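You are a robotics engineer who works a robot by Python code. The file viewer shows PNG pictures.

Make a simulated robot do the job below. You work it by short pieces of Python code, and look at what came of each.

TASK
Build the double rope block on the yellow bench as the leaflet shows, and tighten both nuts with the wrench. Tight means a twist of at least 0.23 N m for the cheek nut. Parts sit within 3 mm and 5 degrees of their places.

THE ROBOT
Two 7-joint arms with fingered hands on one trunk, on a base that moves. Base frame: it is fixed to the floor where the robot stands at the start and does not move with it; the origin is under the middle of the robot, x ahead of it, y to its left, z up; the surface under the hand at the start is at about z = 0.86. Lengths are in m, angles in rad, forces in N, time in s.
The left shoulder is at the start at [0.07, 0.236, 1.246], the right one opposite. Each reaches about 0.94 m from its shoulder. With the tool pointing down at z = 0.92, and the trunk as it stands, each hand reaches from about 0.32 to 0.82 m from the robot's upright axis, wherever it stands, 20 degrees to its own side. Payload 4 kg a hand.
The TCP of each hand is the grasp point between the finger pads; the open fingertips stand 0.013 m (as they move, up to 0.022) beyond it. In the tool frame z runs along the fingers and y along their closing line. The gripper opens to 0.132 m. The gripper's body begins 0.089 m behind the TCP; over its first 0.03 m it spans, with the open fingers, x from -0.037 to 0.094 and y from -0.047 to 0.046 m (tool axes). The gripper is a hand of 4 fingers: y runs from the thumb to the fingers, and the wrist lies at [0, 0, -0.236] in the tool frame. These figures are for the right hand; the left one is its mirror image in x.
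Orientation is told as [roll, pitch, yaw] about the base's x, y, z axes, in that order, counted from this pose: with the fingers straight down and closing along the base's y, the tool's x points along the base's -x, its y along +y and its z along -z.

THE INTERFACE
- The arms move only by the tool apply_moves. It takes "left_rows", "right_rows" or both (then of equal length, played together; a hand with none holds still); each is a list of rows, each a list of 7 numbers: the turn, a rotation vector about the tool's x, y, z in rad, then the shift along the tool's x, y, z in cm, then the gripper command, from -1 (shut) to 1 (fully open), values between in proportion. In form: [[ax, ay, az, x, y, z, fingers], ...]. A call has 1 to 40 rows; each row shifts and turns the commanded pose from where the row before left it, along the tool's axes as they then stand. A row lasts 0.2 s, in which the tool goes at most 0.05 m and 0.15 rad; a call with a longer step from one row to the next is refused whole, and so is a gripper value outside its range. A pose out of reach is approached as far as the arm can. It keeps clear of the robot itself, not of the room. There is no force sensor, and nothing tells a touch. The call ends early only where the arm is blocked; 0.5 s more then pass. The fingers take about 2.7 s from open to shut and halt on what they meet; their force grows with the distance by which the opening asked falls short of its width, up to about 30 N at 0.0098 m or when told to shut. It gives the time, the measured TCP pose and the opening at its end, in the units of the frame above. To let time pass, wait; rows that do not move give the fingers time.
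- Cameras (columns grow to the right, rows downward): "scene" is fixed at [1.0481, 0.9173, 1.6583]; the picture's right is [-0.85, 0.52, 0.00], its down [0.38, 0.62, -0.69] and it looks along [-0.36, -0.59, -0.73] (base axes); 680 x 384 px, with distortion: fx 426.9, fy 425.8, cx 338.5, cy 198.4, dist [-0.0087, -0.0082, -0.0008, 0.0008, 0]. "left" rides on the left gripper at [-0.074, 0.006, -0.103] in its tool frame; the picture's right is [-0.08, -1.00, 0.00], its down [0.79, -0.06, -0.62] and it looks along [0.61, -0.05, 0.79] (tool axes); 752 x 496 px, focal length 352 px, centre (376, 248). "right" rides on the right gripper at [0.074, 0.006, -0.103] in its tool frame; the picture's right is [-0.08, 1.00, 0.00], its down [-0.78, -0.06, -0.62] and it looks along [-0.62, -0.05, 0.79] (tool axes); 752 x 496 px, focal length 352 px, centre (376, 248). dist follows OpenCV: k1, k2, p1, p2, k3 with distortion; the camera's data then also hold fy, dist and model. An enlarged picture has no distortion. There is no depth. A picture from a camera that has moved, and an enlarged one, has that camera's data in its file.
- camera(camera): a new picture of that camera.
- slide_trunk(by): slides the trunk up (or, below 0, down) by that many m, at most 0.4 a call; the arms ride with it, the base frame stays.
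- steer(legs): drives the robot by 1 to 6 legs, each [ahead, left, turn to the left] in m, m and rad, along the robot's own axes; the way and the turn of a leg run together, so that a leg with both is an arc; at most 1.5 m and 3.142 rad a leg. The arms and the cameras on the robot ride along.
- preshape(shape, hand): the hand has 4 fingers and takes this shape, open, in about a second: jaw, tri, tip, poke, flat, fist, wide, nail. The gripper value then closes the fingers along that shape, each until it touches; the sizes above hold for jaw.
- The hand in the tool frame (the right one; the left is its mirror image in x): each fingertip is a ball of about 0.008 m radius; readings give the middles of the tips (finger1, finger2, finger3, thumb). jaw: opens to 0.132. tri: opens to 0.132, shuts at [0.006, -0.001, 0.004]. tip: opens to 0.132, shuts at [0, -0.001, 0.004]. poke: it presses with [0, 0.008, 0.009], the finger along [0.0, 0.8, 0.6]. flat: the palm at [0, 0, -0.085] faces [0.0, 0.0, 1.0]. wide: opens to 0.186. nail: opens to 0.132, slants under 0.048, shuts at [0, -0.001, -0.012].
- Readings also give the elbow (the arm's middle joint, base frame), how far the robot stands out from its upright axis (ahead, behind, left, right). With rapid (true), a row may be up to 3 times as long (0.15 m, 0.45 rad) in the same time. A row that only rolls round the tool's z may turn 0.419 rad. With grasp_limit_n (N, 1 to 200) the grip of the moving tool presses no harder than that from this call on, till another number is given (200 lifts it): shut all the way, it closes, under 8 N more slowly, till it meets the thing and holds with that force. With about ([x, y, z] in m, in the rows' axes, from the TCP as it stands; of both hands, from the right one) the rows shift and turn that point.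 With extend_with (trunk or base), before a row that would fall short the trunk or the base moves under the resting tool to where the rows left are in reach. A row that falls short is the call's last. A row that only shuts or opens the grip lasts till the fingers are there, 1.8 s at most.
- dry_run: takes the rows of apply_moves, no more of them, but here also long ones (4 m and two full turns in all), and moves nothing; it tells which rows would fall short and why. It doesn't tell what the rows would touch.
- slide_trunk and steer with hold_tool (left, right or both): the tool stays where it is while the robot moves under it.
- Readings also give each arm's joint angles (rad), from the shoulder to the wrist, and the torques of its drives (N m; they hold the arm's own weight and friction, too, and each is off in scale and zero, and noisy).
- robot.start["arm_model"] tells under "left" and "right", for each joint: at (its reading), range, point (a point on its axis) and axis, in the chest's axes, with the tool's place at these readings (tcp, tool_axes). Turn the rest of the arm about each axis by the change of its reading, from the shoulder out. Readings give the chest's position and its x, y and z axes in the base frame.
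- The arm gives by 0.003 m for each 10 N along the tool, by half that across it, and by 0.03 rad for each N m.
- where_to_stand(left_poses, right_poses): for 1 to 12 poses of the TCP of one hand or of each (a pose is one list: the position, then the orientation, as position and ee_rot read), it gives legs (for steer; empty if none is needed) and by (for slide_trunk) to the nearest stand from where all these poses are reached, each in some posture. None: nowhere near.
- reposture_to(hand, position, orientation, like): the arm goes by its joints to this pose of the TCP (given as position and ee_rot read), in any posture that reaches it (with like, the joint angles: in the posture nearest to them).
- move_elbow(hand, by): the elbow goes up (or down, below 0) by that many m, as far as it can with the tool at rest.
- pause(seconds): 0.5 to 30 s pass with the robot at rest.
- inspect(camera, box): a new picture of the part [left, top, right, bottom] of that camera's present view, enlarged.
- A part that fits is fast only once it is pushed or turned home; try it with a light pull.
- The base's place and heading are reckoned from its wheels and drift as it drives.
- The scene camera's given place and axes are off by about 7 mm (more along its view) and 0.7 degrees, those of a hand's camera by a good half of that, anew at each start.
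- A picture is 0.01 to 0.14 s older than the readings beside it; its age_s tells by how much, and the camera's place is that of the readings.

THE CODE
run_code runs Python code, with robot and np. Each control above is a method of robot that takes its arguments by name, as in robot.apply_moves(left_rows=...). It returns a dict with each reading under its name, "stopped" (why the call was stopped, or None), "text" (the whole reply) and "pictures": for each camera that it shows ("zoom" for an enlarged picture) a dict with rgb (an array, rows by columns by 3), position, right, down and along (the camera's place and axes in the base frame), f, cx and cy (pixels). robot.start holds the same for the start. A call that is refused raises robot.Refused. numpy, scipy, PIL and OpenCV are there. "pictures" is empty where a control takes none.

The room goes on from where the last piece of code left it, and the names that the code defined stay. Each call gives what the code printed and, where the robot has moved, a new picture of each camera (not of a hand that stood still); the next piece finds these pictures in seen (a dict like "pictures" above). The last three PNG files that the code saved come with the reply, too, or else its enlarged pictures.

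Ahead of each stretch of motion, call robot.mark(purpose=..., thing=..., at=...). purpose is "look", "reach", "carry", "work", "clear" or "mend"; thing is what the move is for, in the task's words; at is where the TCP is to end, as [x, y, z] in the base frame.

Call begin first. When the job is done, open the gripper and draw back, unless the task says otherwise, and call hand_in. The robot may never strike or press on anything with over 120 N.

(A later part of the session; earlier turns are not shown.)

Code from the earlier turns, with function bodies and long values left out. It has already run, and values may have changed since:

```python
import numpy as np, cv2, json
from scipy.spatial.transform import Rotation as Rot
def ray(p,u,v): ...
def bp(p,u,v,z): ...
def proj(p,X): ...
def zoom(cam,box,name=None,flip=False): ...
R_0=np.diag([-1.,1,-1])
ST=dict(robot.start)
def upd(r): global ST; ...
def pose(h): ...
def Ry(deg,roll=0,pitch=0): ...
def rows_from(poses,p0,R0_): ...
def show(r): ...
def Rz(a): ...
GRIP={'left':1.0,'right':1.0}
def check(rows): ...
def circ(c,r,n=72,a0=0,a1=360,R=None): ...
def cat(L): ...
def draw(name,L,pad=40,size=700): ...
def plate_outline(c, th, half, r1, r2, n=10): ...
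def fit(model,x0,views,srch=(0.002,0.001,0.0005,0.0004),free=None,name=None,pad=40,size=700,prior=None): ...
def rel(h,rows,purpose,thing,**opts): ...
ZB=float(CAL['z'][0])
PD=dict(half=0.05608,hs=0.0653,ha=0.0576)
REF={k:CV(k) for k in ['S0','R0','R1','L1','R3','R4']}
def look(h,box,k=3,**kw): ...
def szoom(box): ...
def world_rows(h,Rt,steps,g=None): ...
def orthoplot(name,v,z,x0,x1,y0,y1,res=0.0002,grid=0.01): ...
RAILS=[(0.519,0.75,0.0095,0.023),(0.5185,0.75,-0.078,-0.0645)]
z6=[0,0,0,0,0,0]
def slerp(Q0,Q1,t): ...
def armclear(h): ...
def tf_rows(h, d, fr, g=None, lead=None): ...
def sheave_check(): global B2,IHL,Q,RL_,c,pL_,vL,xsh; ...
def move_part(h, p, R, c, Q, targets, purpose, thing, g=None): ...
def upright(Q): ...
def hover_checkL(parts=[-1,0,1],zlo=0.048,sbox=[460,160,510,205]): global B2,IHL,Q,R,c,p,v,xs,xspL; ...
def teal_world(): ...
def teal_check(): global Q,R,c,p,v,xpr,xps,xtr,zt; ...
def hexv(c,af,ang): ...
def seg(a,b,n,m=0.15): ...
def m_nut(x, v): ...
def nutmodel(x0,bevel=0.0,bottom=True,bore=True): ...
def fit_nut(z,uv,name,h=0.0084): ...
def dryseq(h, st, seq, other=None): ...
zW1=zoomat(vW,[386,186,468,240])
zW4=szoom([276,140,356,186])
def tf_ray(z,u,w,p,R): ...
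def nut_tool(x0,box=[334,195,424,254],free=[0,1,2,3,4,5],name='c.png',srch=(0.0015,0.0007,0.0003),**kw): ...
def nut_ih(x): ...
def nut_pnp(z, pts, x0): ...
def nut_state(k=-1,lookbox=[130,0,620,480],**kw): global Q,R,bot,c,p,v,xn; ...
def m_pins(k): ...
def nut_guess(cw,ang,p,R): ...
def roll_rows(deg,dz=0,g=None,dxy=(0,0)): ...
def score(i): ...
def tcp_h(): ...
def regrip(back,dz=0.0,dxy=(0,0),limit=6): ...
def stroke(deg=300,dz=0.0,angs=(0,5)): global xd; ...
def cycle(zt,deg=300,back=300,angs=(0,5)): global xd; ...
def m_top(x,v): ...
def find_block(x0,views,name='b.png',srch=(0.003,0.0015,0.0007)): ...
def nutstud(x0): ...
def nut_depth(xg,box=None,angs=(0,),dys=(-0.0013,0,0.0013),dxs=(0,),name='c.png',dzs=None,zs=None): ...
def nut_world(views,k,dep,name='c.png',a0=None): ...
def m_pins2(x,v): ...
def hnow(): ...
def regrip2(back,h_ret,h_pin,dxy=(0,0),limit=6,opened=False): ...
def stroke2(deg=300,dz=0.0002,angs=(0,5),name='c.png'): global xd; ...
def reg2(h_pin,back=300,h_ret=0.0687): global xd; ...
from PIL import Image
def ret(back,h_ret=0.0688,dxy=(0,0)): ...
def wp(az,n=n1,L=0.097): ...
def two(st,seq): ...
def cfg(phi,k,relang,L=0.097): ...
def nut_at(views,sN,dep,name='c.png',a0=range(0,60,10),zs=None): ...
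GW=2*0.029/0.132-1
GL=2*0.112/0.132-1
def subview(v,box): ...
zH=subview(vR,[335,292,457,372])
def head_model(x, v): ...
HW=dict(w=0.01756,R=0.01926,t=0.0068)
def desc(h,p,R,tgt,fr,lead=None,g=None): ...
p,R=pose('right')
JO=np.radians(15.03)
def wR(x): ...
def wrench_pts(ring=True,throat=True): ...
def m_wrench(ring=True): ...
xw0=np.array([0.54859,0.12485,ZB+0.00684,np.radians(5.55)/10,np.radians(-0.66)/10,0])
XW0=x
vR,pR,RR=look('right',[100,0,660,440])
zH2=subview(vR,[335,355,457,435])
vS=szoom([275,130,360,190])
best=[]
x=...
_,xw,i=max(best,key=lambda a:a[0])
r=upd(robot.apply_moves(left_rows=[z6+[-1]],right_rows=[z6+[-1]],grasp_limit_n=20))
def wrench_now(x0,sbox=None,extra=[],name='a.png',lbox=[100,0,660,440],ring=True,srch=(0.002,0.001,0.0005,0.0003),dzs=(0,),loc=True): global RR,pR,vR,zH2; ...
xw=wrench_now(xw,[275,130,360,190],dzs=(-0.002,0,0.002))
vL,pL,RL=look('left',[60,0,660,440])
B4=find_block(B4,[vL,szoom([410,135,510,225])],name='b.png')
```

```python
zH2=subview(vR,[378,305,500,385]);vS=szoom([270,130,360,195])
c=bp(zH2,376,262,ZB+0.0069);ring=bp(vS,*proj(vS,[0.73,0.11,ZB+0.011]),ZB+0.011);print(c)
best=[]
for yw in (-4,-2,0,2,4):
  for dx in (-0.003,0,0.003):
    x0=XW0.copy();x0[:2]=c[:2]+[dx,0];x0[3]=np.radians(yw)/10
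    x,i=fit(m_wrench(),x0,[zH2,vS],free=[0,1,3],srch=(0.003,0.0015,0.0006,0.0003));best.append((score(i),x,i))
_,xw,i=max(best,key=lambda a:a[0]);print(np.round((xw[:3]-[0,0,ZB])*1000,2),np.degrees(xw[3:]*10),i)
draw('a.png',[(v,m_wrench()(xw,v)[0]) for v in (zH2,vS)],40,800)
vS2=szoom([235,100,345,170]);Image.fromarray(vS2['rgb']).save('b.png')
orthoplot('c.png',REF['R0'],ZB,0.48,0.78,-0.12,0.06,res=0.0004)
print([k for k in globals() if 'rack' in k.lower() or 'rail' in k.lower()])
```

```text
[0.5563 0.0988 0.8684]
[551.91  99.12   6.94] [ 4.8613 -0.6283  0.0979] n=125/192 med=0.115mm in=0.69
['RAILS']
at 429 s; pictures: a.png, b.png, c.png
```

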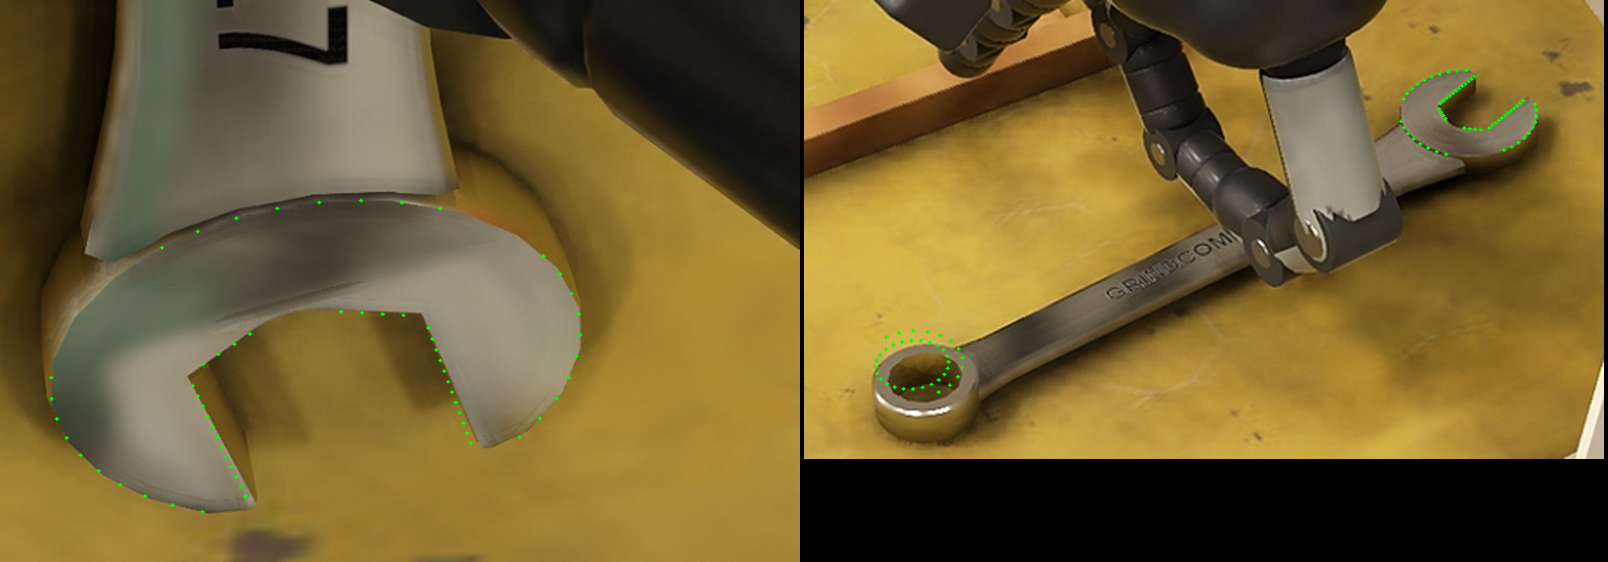

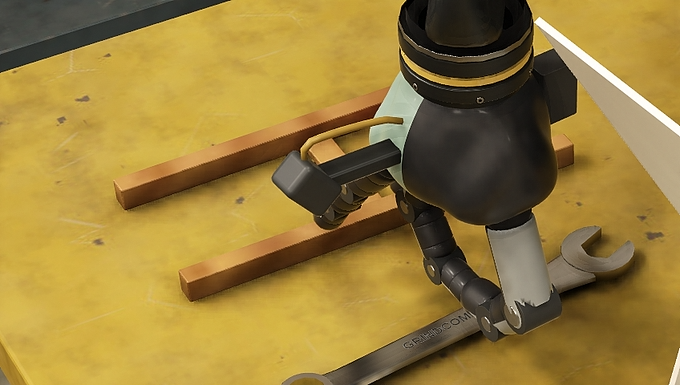

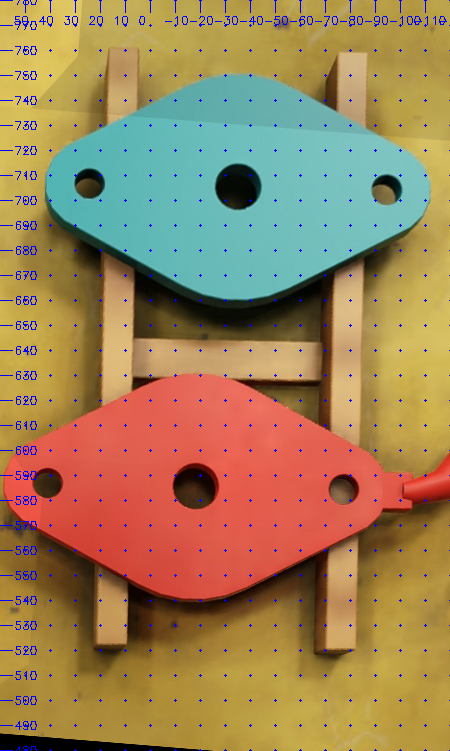

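```python
best=[]
for yw in (6,7,8,9):
    x0=xw.copy();x0[3]=np.radians(yw)/10
    x,i=fit(m_wrench(),x0,[zH2,vS],free=[0,1,3],srch=(0.002,0.001,0.0006,0.0003));best.append((score(i),x,i))
_,xw,i=max(best,key=lambda a:a[0]);print(np.round((xw[:3]-[0,0,ZB])*1000,2),np.degrees(xw[3:]*10),i)
draw('a.png',[(v,m_wrench()(xw,v)[0]) for v in (zH2,vS)],40,800)
print(RAILS)
# rail end corners in the scene zoom: bottom and top of the same vertical edge
for bot,top in (((191,301),(187,282)),((126,209),(121,190))):
    P=bp(vS2,*bot,ZB);o,d=ray(vS2,*top);t=((P-o)[:2]@d[:2])/(d[:2]@d[:2]);print(np.round(P*1000,1),'height',round((o+d*t)[2]*1000-ZB*1000,1))
orthoplot('c.png',vS2,ZB+0.016,0.48,0.78,-0.12,0.06,res=0.0004)
```

```text
[551.97  99.17   6.94] [ 6.8418 -0.6283  0.0979] n=155/192 med=0.107mm in=0.83
[(0.519, 0.75, 0.0095, 0.023), (0.5185, 0.75, -0.078, -0.0645)]
[748.9  17.4 861.5] height 12.9
[746.6 -70.8 861.5] height 13.0
at 429 s; pictures: a.png, c.png
```

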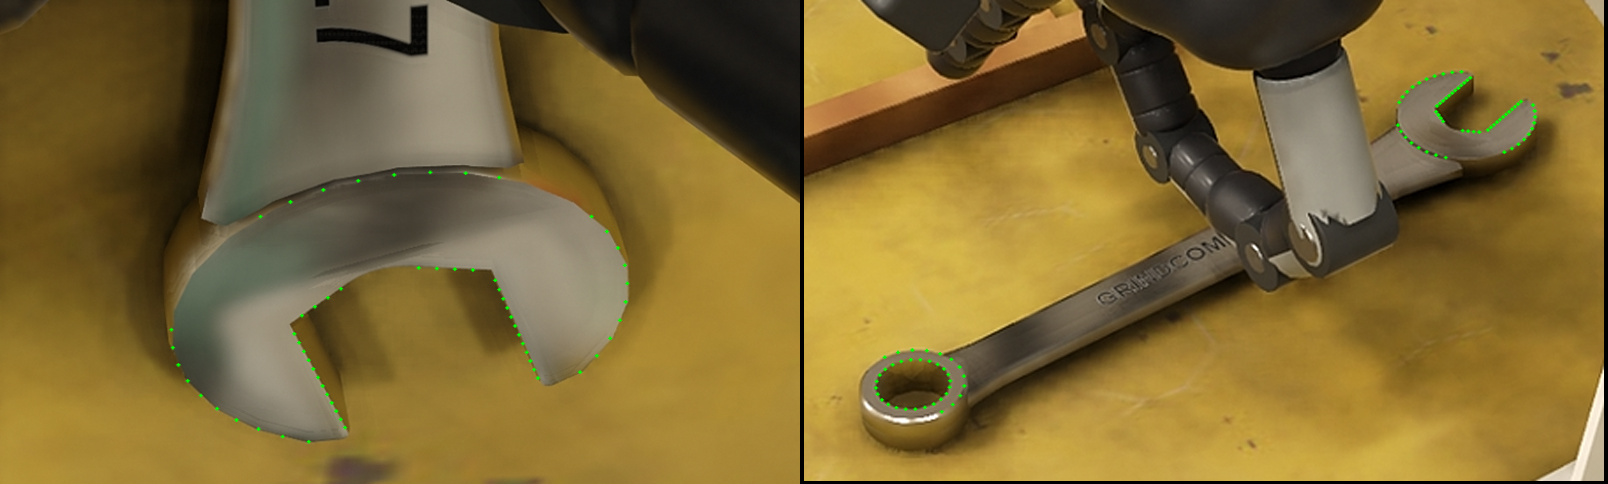

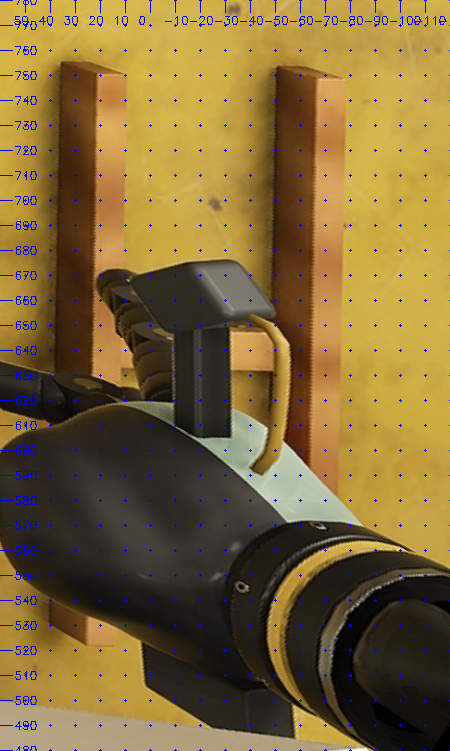

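```python
az=np.degrees(xw[3]*10);u=np.array([np.cos(np.radians(az)),np.sin(np.radians(az))]);n=np.array([-u[1],u[0]])
PW=xw[:2]+0.091*u-0.003*n;print(PW)
Rg=Ry(180+az,7.5,0)
ps=[]
for f,z,g in ((0.3,0.0275,GW),(0.7,0.026,GW),(1,0.021,GW),(1,0.013,GW),(1,0.006,GW),(1,0.001,GW),(1,-0.0012,GW)):
    ps.append((np.r_[pR[:2]+(PW-pR[:2])*f,ZB+z],slerp(RR,Rg,f),g))
r=rel('right',rows_from(ps,pR,RR),'mend','wrench',grasp_limit_n=5)
print(ST['right_joint torques'])
vR,pR,RR=look('right',[100,0,660,440]);ft=np.array(ST['right_fingertips']);P=pR+ft@RR.T;print(np.round((P-[0,0,ZB])*1000,1),'across the handle',np.round((P[:,:2]-xw[:2])@n*1000,1))
Image.fromarray(szoom([280,115,360,185])['rgb']).save('a.png')
```

```text
[0.6427 0.107 ]
left [0.3627 0.4334 0.8913] [ 0.34 -0.06 93.11] gap 0.0628 q [1.707, 0.728, -2.213, 2.239, -1.063, -0.246, -0.11] elb [0.3435, 0.6761, 1.3463]
right [0.6422 0.1164 0.861 ] [   7.33    0.   -172.75] gap 0.0283 q [1.531, 0.03, -2.189, 0.89, -1.138, 0.25, -2.323] elb [0.4175, 0.009, 1.294]
t 430.5 stopped None chest [0.0041, 0.2288, 1.3266] base [-0.0021, 0.2263, 0.006]
[[0.0226, 0.1029, -0.0128], [-0.0004, 0.0224, -0.0103], [-0.0223, 0.1008, -0.0116], [-0.0009, -0.025, -0.0116]]
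[24.69, -0.92, 5.59, 2.99, -0.01, -0.19, -0.21]
located n=67 med=0.10mm d= [ 0.08 -0.27 -1.18  0.36 -0.49  1.1 ] sd [0.19 0.24 0.29 1.28 1.13 0.99]
tcp [0.6434 0.107  0.8605] [   7.38   -0.   -173.23]
[[677.7  10.   24.9]
 [645.5  86.2  12.1]
 [632.9   6.6  23.5]
 [639.4 133.    7.3]] across the handle [-103.5  -24.  -101.5   23.2]
at 432 s; pictures: scene, right, left, a.png
```

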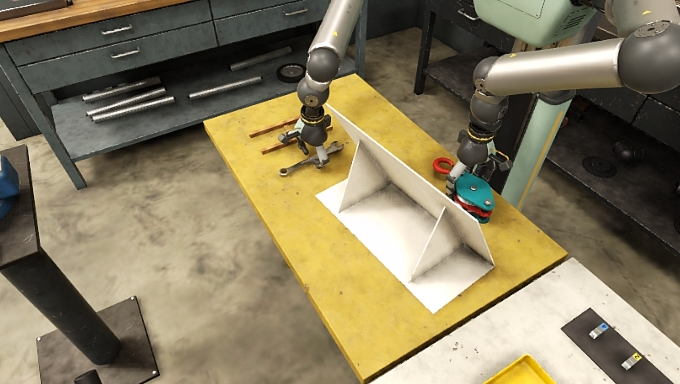

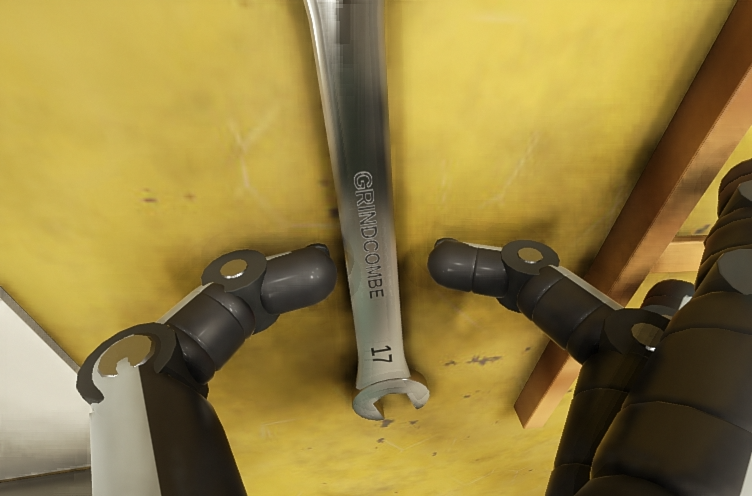

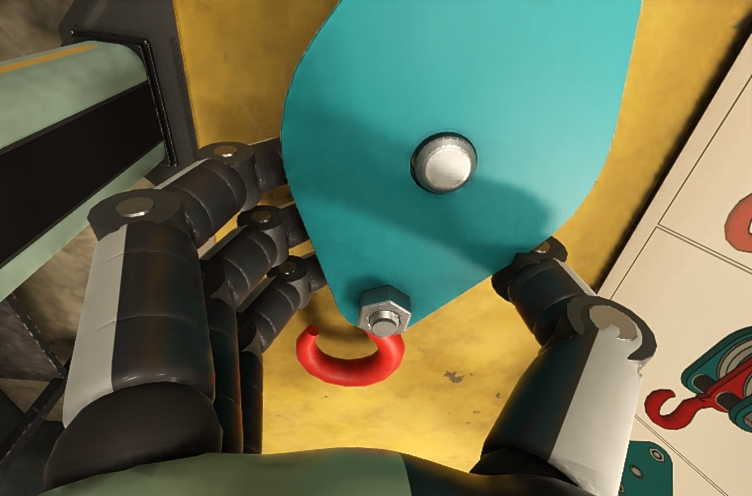

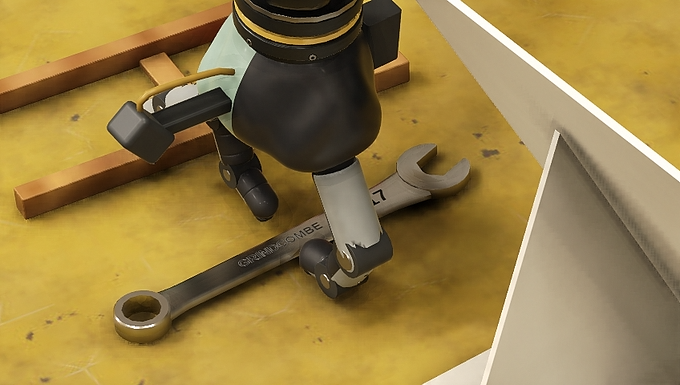

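```python
r=rel('left',[z6+[GL]],'mend','rope block',grasp_limit_n=10)
vL,pL,RL=look('left',[60,0,700,440]);vS=szoom([420,140,520,230])
best=[]
c=bp(vL,*[ (q-b)*3 for q,b in zip((444,163),(60,0))],ZB+0.0576)[:2];print(c)
for th in (-30,-25,-20,-15,-10):
  for dy in (0,0.005,0.01):
    x,i=fit(m_top,np.array([c[0],c[1]+dy,np.radians(th)/10,0]),[vL,vS],free=[0,1,2],srch=(0.004,0.002,0.0007));best.append((score(i),x))
B5=find_block(max(best,key=lambda a:a[0])[1],[vL,vS])
```

```text
left [0.3633 0.4347 0.8906] [ 0.06 -0.06 92.88] gap 0.1107 q [1.705, 0.731, -2.217, 2.243, -1.061, -0.257, -0.115] elb [0.3435, 0.6761, 1.3463]
right [0.6425 0.1169 0.8611] [   7.33    0.   -172.75] gap 0.0282 q [1.531, 0.03, -2.189, 0.894, -1.138, 0.25, -2.321] elb [0.4185, 0.0099, 1.2942]
t 433.4 stopped None chest [0.0047, 0.2284, 1.3259] base [-0.0022, 0.2263, 0.006]
[[-0.023, 0.0638, 0.0055], [0.0005, 0.0639, 0.0063], [0.023, 0.0639, 0.0046], [-0.0003, -0.0664, 0.0037]]
located n=529 med=0.16mm d= [-0.21 -0.65  0.16  1.94 -0.29  2.31] sd [0.22 0.1  0.16 0.45 0.42 0.64]
tcp [0.3685 0.429  0.8913] [-0.06 -0.05 92.29]
[0.3838 0.4693]
block [384.1 475.3] -20.7 n=148/304 med=0.238mm in=0.47
at 433 s; pictures: scene, left, b.png
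```

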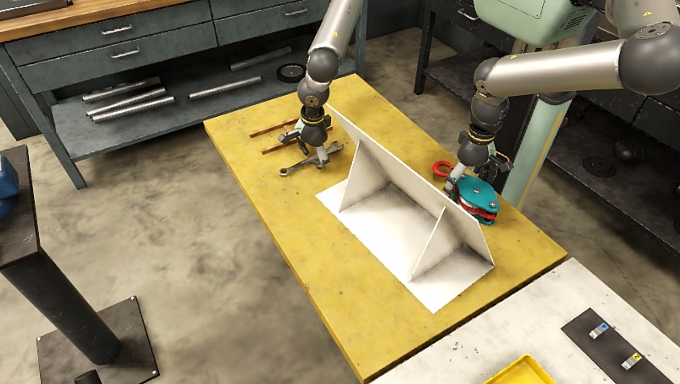

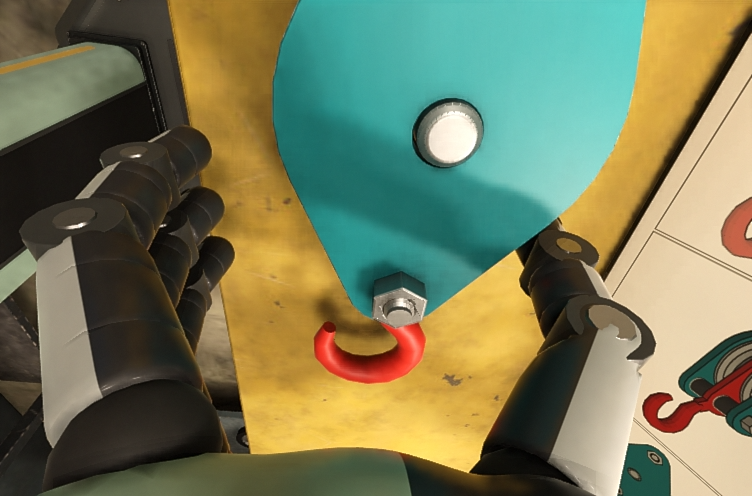

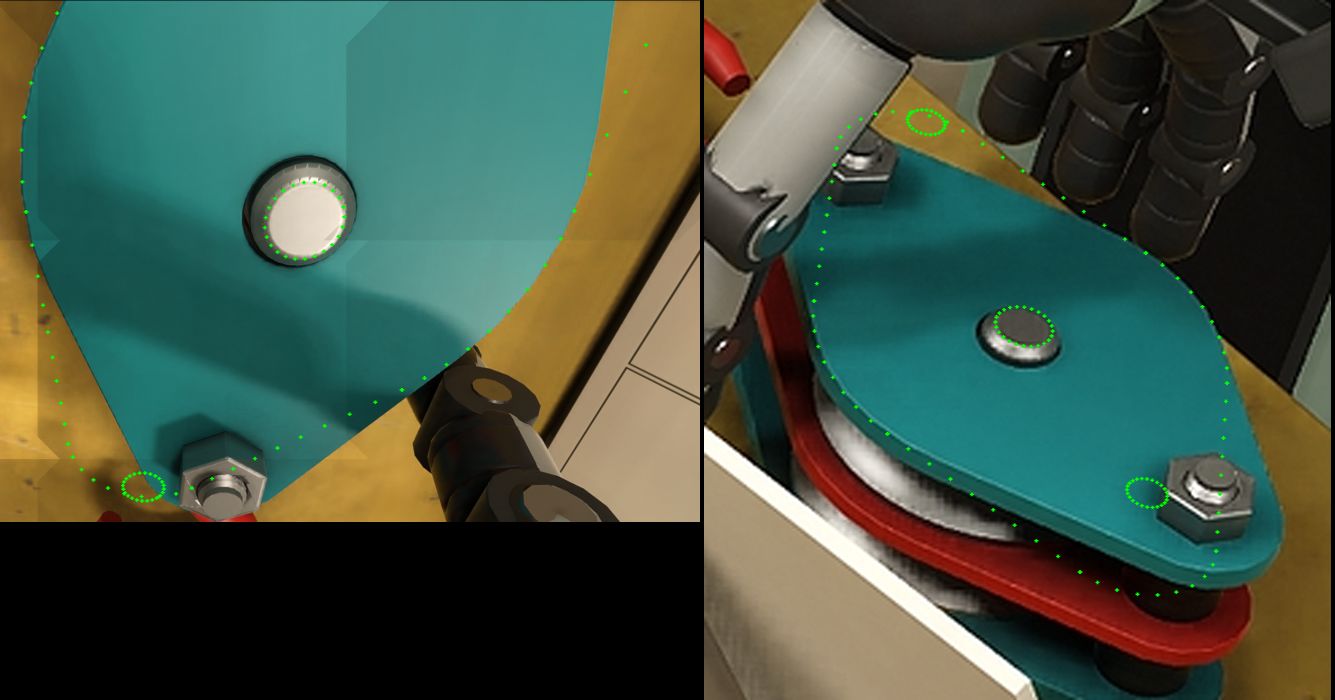

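```python
best=[]
for th in (-10,-7,-4,-1):
    x,i=fit(m_top,np.array([0.384,0.475,np.radians(th)/10,0]),[vL,vS],free=[0,1,2],srch=(0.004,0.002,0.0007));best.append((score(i),x))
B5=find_block(max(best,key=lambda a:a[0])[1],[vL,vS])
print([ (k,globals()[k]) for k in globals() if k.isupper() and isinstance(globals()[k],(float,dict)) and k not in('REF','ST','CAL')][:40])
vS=szoom([445,175,505,228]);L=[]
for z in (0.0,0.005,0.024,0.029,0.048,0.053): L.append(plate_outline(np.array([B5[0],B5[1],ZB+z]),B5[2]*10,PD['half'],0.0428,0.0167))
draw('a.png',[(vS,cat(L)[0])],40,1000)
Image.fromarray(vS['rgb']).save('c.png')
```

```text
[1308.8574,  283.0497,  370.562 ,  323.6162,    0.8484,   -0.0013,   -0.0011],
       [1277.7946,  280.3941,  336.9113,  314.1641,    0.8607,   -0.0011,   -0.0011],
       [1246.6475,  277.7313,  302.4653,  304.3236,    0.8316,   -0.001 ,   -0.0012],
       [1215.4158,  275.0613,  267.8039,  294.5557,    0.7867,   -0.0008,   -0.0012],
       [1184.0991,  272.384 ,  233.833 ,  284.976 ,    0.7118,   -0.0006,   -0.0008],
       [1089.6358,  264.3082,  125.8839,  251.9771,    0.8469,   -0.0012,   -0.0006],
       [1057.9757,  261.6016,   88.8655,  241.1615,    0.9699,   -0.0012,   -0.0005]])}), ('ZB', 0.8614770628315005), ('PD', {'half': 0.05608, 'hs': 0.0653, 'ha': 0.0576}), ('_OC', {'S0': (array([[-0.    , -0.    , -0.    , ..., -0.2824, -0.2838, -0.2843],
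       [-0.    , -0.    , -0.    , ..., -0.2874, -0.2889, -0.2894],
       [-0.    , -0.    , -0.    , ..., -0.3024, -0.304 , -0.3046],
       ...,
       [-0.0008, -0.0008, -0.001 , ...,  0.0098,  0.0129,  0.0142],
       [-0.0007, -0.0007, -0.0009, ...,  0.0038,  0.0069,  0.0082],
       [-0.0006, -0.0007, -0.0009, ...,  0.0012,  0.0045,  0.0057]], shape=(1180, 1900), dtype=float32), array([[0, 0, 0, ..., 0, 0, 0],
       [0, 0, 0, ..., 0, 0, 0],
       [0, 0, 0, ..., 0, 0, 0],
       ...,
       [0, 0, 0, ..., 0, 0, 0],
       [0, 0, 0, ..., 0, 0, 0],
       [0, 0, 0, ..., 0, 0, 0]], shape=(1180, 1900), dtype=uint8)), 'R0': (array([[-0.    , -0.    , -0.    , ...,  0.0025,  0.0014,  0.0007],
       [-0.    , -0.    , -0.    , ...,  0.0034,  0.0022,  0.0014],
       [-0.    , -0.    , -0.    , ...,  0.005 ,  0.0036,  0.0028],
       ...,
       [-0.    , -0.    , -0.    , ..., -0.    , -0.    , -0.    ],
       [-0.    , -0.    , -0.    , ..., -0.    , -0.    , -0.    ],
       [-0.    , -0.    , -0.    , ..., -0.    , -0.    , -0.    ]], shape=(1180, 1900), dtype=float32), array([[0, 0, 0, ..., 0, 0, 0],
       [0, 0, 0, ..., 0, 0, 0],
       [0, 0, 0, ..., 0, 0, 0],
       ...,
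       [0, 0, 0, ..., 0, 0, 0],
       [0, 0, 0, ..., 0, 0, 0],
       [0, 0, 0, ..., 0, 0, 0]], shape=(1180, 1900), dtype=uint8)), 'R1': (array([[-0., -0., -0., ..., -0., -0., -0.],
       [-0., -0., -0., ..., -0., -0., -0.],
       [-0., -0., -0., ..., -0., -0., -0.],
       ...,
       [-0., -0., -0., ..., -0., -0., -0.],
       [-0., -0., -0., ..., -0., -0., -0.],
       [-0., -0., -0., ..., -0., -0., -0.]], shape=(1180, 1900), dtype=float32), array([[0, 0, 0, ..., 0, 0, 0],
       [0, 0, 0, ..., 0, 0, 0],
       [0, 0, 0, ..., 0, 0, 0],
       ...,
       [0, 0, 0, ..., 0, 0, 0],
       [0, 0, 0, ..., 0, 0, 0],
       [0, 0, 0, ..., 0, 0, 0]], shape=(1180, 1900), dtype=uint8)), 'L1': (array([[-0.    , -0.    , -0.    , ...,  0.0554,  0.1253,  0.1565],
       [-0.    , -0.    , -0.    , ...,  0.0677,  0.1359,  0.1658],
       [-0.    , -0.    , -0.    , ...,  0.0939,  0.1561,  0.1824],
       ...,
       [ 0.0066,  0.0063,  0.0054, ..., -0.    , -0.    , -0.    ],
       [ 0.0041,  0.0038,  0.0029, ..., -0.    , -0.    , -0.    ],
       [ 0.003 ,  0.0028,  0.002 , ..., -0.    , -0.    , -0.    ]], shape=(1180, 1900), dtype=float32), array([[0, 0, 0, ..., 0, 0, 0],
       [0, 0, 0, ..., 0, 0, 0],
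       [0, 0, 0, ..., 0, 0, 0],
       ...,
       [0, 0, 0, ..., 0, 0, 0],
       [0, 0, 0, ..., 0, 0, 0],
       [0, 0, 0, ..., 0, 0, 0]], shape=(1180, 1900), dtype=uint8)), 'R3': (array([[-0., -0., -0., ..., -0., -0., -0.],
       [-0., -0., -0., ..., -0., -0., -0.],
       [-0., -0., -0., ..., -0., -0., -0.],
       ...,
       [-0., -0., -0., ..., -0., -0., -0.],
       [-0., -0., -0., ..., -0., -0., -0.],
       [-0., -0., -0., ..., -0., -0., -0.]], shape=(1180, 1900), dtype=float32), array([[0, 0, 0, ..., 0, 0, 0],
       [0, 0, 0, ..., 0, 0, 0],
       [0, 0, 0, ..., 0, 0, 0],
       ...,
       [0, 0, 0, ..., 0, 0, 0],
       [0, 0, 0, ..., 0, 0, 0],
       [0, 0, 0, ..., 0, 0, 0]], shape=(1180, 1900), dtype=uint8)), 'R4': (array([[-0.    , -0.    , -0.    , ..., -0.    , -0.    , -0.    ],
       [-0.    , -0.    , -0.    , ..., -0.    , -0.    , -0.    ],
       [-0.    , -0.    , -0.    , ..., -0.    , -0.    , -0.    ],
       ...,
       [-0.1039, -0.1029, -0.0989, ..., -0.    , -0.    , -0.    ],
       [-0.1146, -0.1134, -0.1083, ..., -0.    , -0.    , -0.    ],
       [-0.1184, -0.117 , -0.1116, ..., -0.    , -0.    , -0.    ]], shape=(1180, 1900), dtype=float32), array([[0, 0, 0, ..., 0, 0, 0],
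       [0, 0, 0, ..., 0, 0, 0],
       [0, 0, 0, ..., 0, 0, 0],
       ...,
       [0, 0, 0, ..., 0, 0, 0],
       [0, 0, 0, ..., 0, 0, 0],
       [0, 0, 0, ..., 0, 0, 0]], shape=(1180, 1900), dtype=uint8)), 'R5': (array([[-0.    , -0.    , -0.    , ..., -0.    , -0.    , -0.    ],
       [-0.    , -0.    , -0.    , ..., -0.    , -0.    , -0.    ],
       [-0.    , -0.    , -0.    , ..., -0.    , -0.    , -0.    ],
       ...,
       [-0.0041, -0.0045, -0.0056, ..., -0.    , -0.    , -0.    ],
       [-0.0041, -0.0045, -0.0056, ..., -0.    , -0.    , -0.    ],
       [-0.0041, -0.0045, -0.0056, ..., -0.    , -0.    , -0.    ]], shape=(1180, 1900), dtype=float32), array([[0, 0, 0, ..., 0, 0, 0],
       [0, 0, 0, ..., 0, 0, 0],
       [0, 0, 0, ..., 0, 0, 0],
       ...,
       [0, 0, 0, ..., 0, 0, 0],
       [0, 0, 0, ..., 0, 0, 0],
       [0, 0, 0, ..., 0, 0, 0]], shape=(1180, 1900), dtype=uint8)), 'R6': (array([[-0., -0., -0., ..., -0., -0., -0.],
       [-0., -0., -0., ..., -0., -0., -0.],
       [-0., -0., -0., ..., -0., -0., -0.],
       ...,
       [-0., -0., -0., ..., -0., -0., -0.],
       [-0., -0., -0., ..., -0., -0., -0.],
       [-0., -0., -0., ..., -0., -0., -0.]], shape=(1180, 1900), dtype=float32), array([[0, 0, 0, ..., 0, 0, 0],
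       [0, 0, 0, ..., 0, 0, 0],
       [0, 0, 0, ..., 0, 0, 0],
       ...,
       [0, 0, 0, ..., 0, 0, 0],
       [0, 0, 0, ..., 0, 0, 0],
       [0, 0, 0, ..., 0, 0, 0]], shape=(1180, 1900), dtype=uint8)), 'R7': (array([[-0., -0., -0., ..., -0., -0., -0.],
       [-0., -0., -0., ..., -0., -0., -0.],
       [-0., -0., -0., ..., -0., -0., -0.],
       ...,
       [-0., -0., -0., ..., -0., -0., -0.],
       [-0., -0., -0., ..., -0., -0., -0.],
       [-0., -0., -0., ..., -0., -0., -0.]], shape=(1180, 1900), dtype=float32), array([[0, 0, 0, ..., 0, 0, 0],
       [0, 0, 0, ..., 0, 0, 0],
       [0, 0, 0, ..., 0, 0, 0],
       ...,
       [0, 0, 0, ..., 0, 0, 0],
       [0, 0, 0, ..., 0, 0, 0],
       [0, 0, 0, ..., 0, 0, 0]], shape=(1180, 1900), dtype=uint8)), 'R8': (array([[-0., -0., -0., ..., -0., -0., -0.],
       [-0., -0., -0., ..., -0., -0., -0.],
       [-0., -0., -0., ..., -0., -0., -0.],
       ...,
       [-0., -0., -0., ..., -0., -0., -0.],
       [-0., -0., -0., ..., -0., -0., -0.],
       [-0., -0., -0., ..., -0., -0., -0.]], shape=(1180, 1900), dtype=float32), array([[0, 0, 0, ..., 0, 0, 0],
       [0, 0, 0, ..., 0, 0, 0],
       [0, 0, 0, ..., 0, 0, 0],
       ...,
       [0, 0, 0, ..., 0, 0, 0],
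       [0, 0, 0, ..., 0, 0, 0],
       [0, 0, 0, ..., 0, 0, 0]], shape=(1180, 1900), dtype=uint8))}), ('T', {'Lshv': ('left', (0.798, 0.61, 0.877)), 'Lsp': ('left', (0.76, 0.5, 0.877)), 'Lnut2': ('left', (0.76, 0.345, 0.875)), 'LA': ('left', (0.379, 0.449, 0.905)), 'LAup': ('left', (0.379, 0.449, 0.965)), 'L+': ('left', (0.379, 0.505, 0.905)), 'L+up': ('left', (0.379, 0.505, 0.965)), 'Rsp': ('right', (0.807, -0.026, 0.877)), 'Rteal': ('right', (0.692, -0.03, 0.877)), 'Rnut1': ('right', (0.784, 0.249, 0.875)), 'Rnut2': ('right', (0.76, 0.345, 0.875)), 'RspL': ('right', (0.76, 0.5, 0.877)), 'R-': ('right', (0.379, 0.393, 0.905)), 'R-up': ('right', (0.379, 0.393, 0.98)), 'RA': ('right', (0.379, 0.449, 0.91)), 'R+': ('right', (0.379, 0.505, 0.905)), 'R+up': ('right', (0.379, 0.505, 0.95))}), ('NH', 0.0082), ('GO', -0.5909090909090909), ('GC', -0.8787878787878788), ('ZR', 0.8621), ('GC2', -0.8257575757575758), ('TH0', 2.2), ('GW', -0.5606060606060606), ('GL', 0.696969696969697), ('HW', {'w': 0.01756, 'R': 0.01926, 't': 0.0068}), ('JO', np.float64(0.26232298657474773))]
at 433 s; pictures: b.png, a.png, c.png
```

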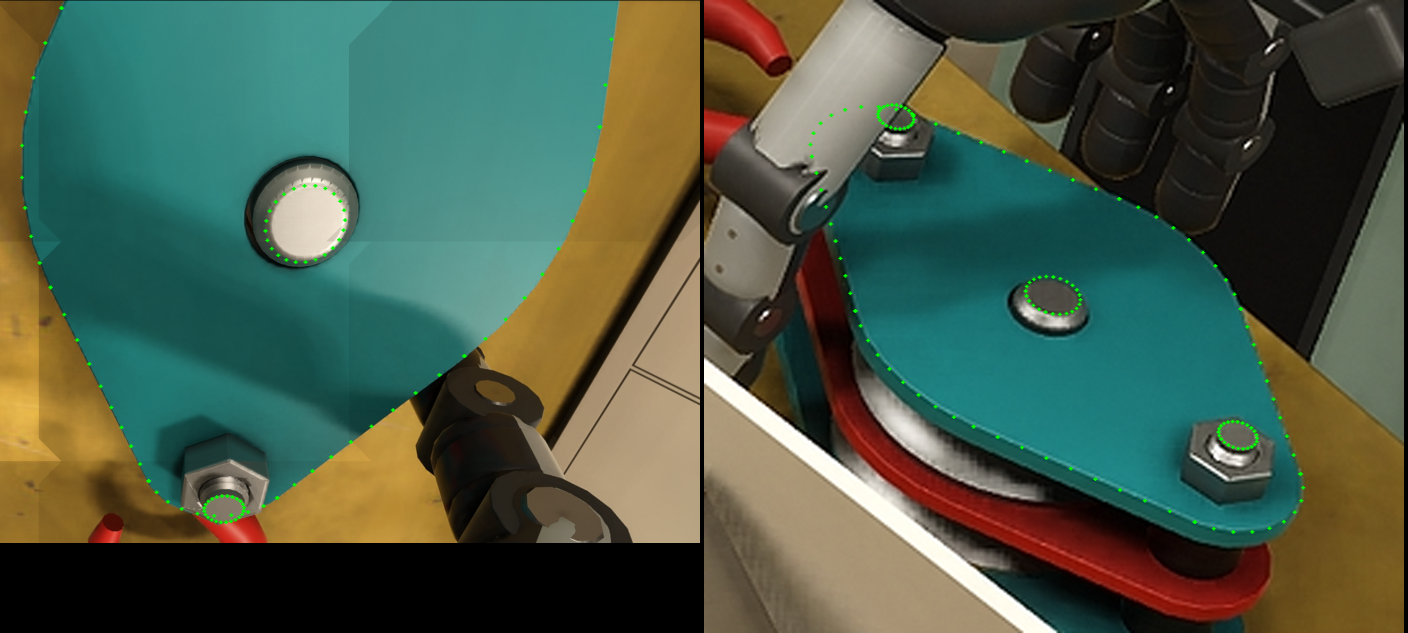

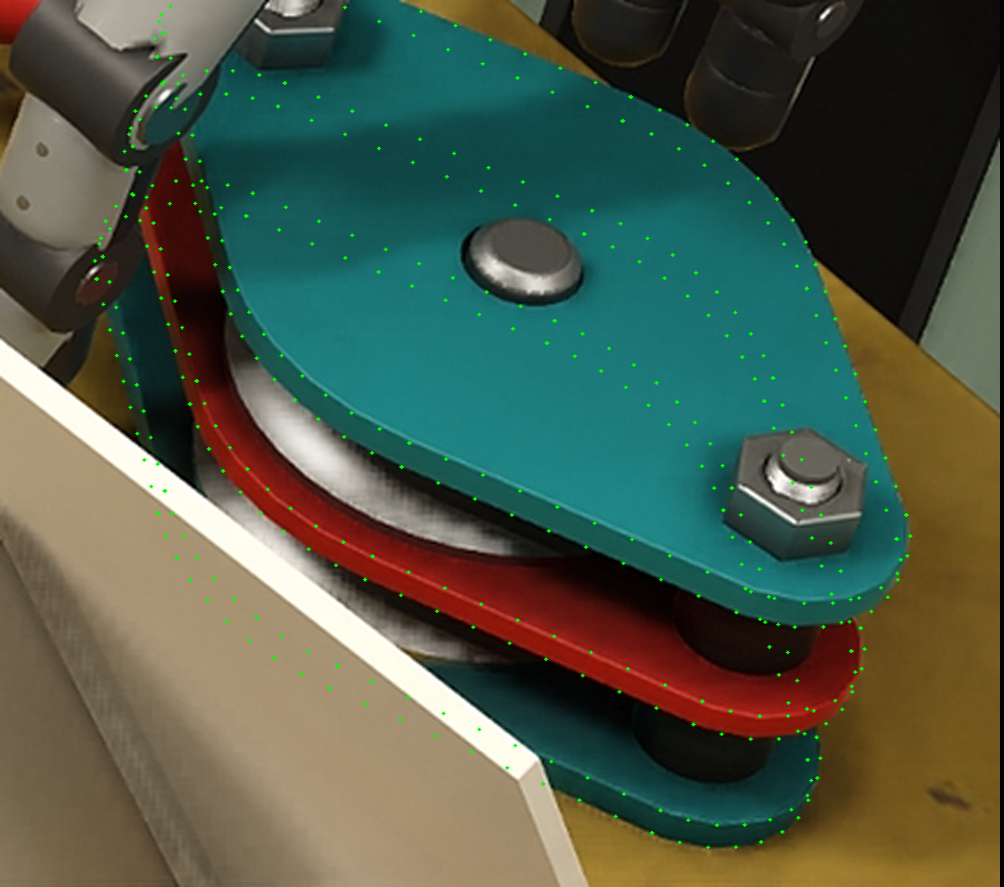

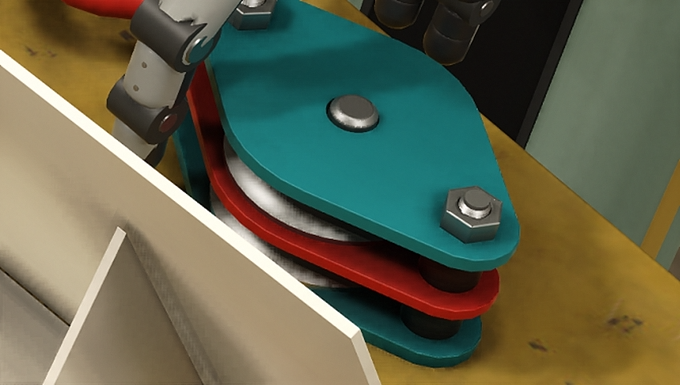

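```python
print('block',np.round(B5[:2]*1000,1),np.degrees(B5[2]*10))
p,R=pose('right');g19=2*0.019/0.132-1
r=rel('right',world_rows('right',R,[(0,0,-0.001),(0,0,-0.001)],g19)+[z6+[-1]],'mend','wrench',grasp_limit_n=5)
vR,pR,RR=look('right',[100,0,660,440]);ft=np.array(ST['right_fingertips']);P=pR+ft@RR.T;print(np.round((P-[0,0,ZB])*1000,1),ST['right_joint torques'])
zoom('right',[270,190,500,340],'b.png');pass
```

```text
block [383.9 474.9] -3.6776761110813823
left [0.3631 0.4346 0.8907] [-0.06 -0.06 92.88] gap 0.1109 q [1.705, 0.73, -2.217, 2.241, -1.061, -0.255, -0.115] elb [0.3435, 0.6761, 1.3463]
right [0.6436 0.1139 0.8607] [   8.19    0.11 -172.75] gap 0.0089 q [1.529, 0.019, -2.197, 0.88, -1.145, 0.248, -2.321] elb [0.416, 0.0162, 1.2929]
t 435.7 stopped None chest [0.003, 0.2274, 1.3259] base [-0.0021, 0.2263, 0.006]
[[0.0227, 0.0947, -0.0064], [-0.0003, 0.0092, -0.0128], [-0.0229, 0.0953, -0.0057], [0.0002, -0.0134, -0.0137]]
located n=59 med=0.12mm d= [ 1.04 -0.21  0.24  0.2   0.03  1.95] sd [0.15 0.21 0.22 1.25 0.95 0.8 ]
tcp [0.644  0.1063 0.8604] [   8.28    0.09 -173.35]
[[677.2  16.7  19. ]
 [644.5  99.   13. ]
 [632.   10.7  18.3]
 [642.4 121.4  10.6]] [21.43, -3.23, 5.99, 3.21, 0.81, 0.42, -0.17]
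at 436 s; pictures: scene, right, b.png
```

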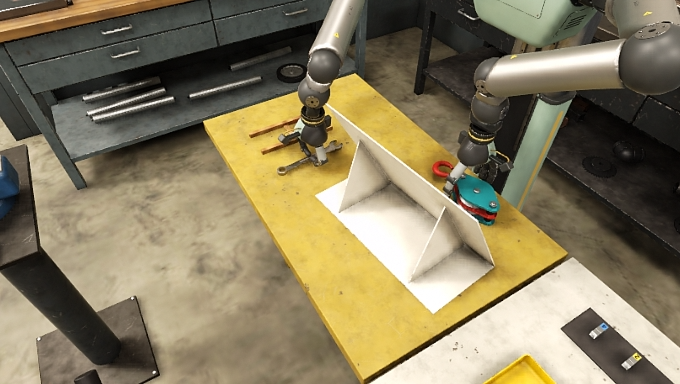

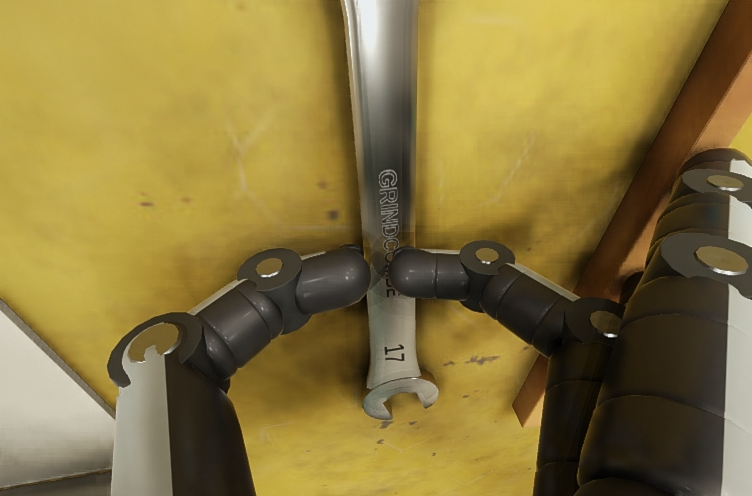

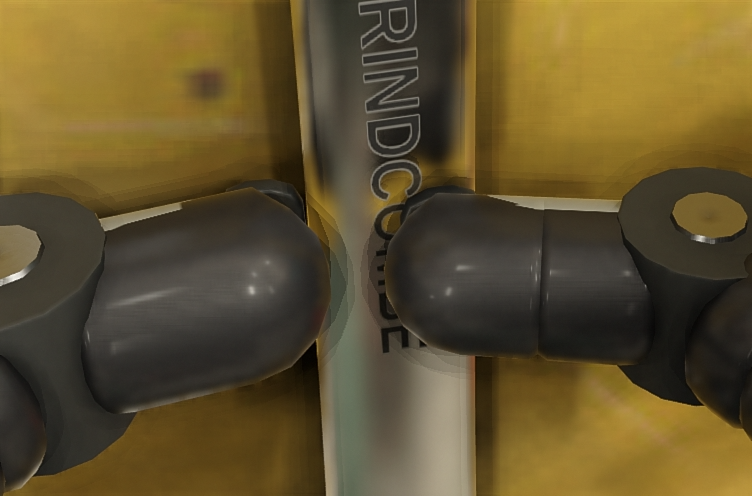

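```python
p,R=pose('right');g22=2*0.022/0.132-1
st=[(0,0,0.002)]+[None]+[(n[0]*a,n[1]*a,0) for a in (0.004,0.008,0.008,0.008,0.004)]
rows=[z6+[g22] if s is None else world_rows('right',R,[s],g22)[0] for s in st]
r=rel('right',rows,'mend','wrench',grasp_limit_n=5)
vR,pR,RR=look('right',[100,0,660,440]);ft=np.array(ST['right_fingertips']);P=pR+ft@RR.T;print(np.round((P-[0,0,ZB])*1000,1),ST['right_joint torques'])
def wrench_flat(x0,yaws=(-4,-2,0,2,4),dys=(-0.004,0,0.004),box=[325,350,447,430],sbox=[275,130,360,190]):
    zz=subview(vR,box);vS=szoom(sbox);best=[]
    for yw in yaws:
        for dy in dys:
            x=np.array(x0);x[3]+=np.radians(yw)/10;x[1]+=dy-0.091*np.radians(yw)
            x,i=fit(m_wrench(),x,[zz,vS],free=[0,1,3],srch=(0.003,0.0015,0.0006,0.0003));best.append((score(i),x,i))
    _,x,i=max(best,key=lambda a:a[0]);print('wrench',np.round((x[:3]-[0,0,ZB])*1000,2),np.round(np.degrees(x[3:]*10),2),i)
    draw('a.png',[(v,m_wrench()(x,v)[0]) for v in (zz,vS)],40,700);return x
x0=xw.copy();x0[:2]+=n*0.028;xw=wrench_flat(x0)
```

```text
left [0.3632 0.4346 0.8907] [-0.06 -0.06 92.88] gap 0.1109 q [1.705, 0.731, -2.215, 2.243, -1.061, -0.255, -0.113] elb [0.3435, 0.6761, 1.3463]
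right [0.639 0.148 0.861] [   7.45    0.   -172.69] gap 0.0231 q [1.518, -0.042, -2.187, 0.84, -1.155, 0.265, -2.299] elb [0.414, 0.039, 1.2913]
t 437.6 stopped None chest [0.0059, 0.2287, 1.3256] base [-0.0021, 0.2263, 0.006]
[[0.0227, 0.1011, -0.01], [0.0001, 0.0192, -0.0104], [-0.0233, 0.0993, -0.0099], [-0.0005, -0.021, -0.0115]]
located n=92 med=0.09mm d= [ 0.17 -0.8   0.32 -0.38  0.36  0.55] sd [0.13 0.19 0.29 0.83 1.2  0.78]
tcp [0.6401 0.1391 0.861 ] [   7.43   -0.06 -173.22]
[[674.3  43.5  22.5]
 [642.3 121.5  12.3]
 [628.4  39.8  22.2]
 [637.  161.2   8.2]] [23.72, -1.77, 5.22, 2.12, 0.0, -0.15, -0.21]
wrench [549.11 122.05   6.94] [ 8.33 -0.63  0.1 ] n=48/192 med=0.153mm in=0.56
at 438 s; pictures: scene, right, a.png
```

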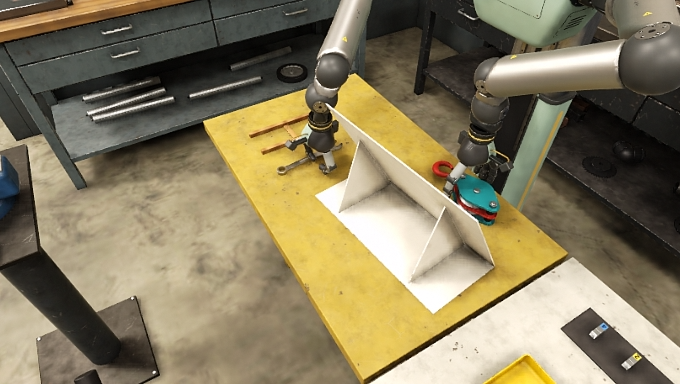

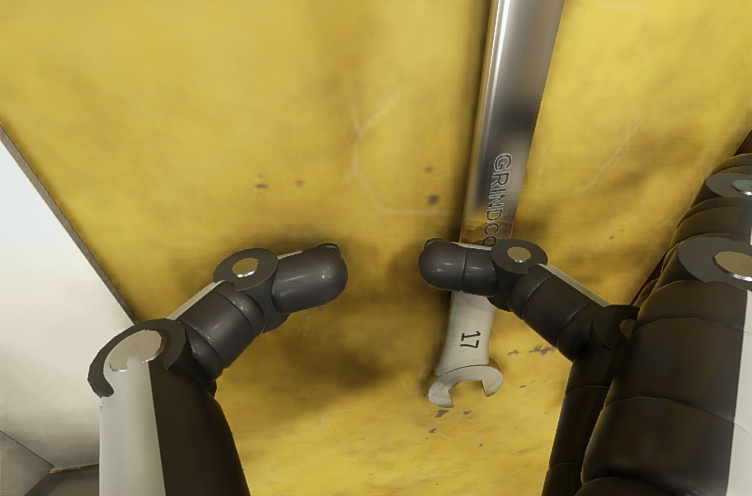

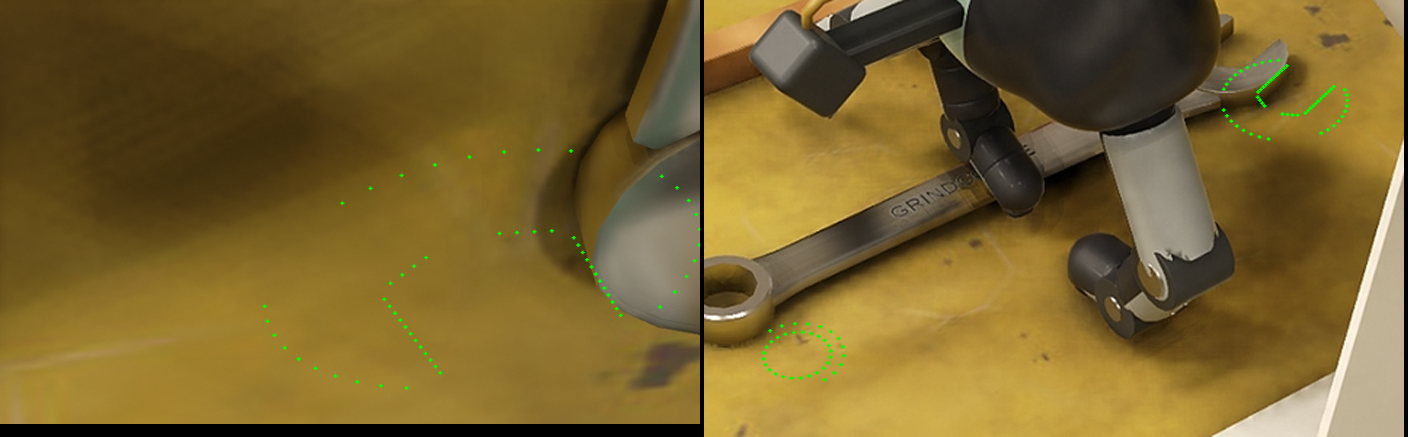

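```python
x0=xw.copy();zz=subview(vR,[405,335,527,415]);c=bp(zz,376,300,ZB+0.0069);print(c)
x0[:2]=c[:2]+[-0.003,0];x0[3]=np.radians(4)/10
xw=wrench_flat(x0,yaws=(-4,-2,0,2,4),dys=(-0.003,0,0.003),box=[405,335,527,415],sbox=[268,130,360,192])
az=np.degrees(xw[3]*10);u=np.array([np.cos(np.radians(az)),np.sin(np.radians(az))]);n=np.array([-u[1],u[0]]);print('balance point',xw[:2]+0.091*u)
Image.fromarray(szoom([295,165,365,225])['rgb']).save('b.png')
```

```text
[0.5571 0.094  0.8684]
wrench [552.79  93.4    6.94] [ 5.63 -0.63  0.1 ] n=134/192 med=0.071mm in=0.83
balance point [0.6434 0.1023]
at 438 s; pictures: a.png, b.png
```

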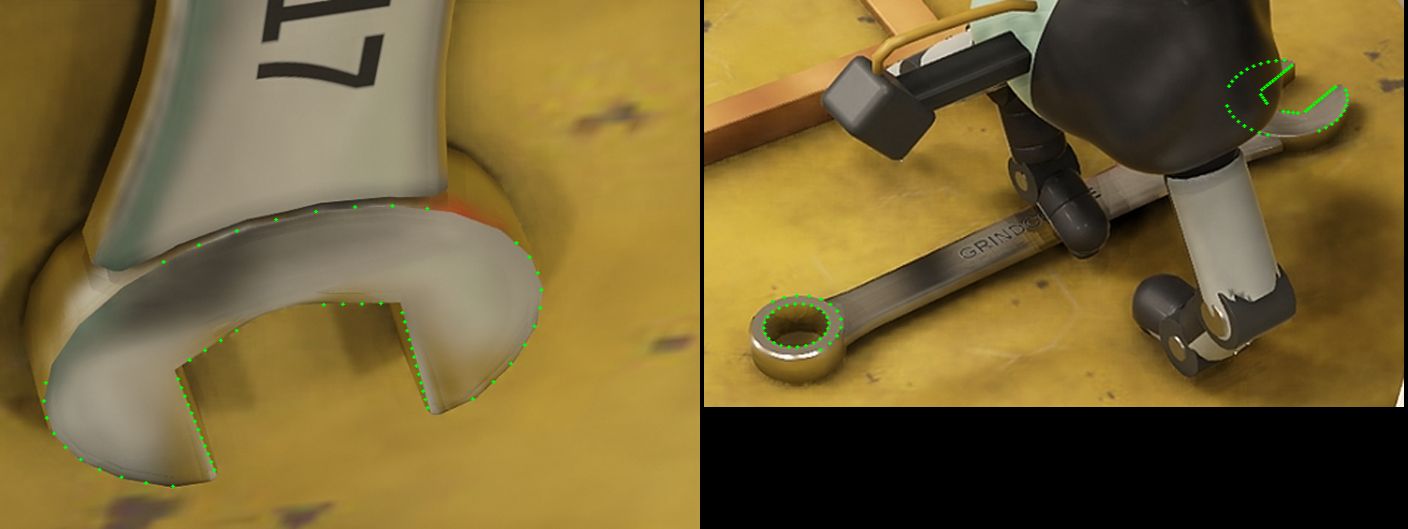

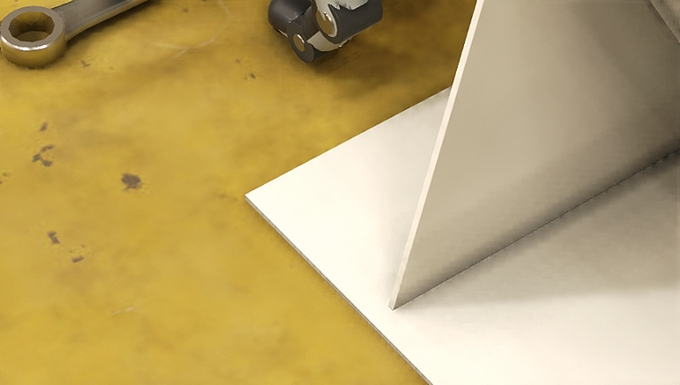

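```python
PW=xw[:2]+0.091*u+0.003*n;R1=Ry(180+az)
ps=[(np.r_[pR[:2]+(PW-pR[:2])*f,ZB+z],slerp(RR,R1,f),GW) for f,z in ((0,0.008),(0.3,0.022),(0.75,0.031),(1,0.034))]
rows=rows_from(ps,pR,RR)+roll_rows(180,0,GW)
R2=Ry(az);Rg=Ry(az,4.5,0);p2=np.r_[PW,ZB+0.034]
rows+=rows_from([(np.r_[PW,ZB+z],slerp(R2,Rg,f),GW) for f,z in ((0.5,0.027),(1,0.017),(1,0.011))],p2,R2)
print(check({'right_rows':rows}))
r=rel('right',rows,'mend','wrench',grasp_limit_n=5)
vR,pR,RR=look('right',[100,0,660,440]);ft=np.array(ST['right_fingertips']);P=pR+ft@RR.T;print(np.round((P-[0,0,ZB])*1000,1),'across',np.round((P[:,:2]-xw[:2])@n*1000,1),armclear('right'))
orthoplot('b.png',vR,ZB+0.0075,0.60,0.76,0.07,0.14,res=0.0002)
```

```text
every row is in reach
left [0.3633 0.4343 0.8907] [-0.06 -0.06 92.88] gap 0.1109 q [1.716, 0.735, -2.211, 2.251, -1.068, -0.248, -0.108] elb [0.3447, 0.6773, 1.3425]
right [0.6422 0.1133 0.8731] [ 4.47 -0.23  6.25] gap 0.0259 q [1.45, 0.246, -1.838, 0.969, -1.206, 0.127, 0.653] elb [0.4106, -0.061, 1.2717]
t 441.2 stopped None chest [0.0042, 0.2282, 1.3217] base [-0.0021, 0.2263, 0.006]
[[0.0227, 0.1011, -0.01], [-0.0001, 0.0221, -0.01], [-0.0233, 0.0993, -0.0099], [-0.0002, -0.0235, -0.0123]]
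located n=312 med=0.07mm d= [ 1.38 -1.06  0.15  0.38 -0.55 -0.4 ] sd [0.14 0.28 0.17 0.56 0.7  1.  ]
tcp [0.6435 0.1045 0.8724] [ 4.51 -0.22  5.66]
[[611.  201.8  28.8]
 [641.5 125.7  22.6]
 [657.  204.5  28.7]
 [646.1  80.3  21.3]] across [102.1  23.4 100.4 -22.2] [0.151, 0.134, 0.13]
at 441 s; pictures: scene, right, b.png
```

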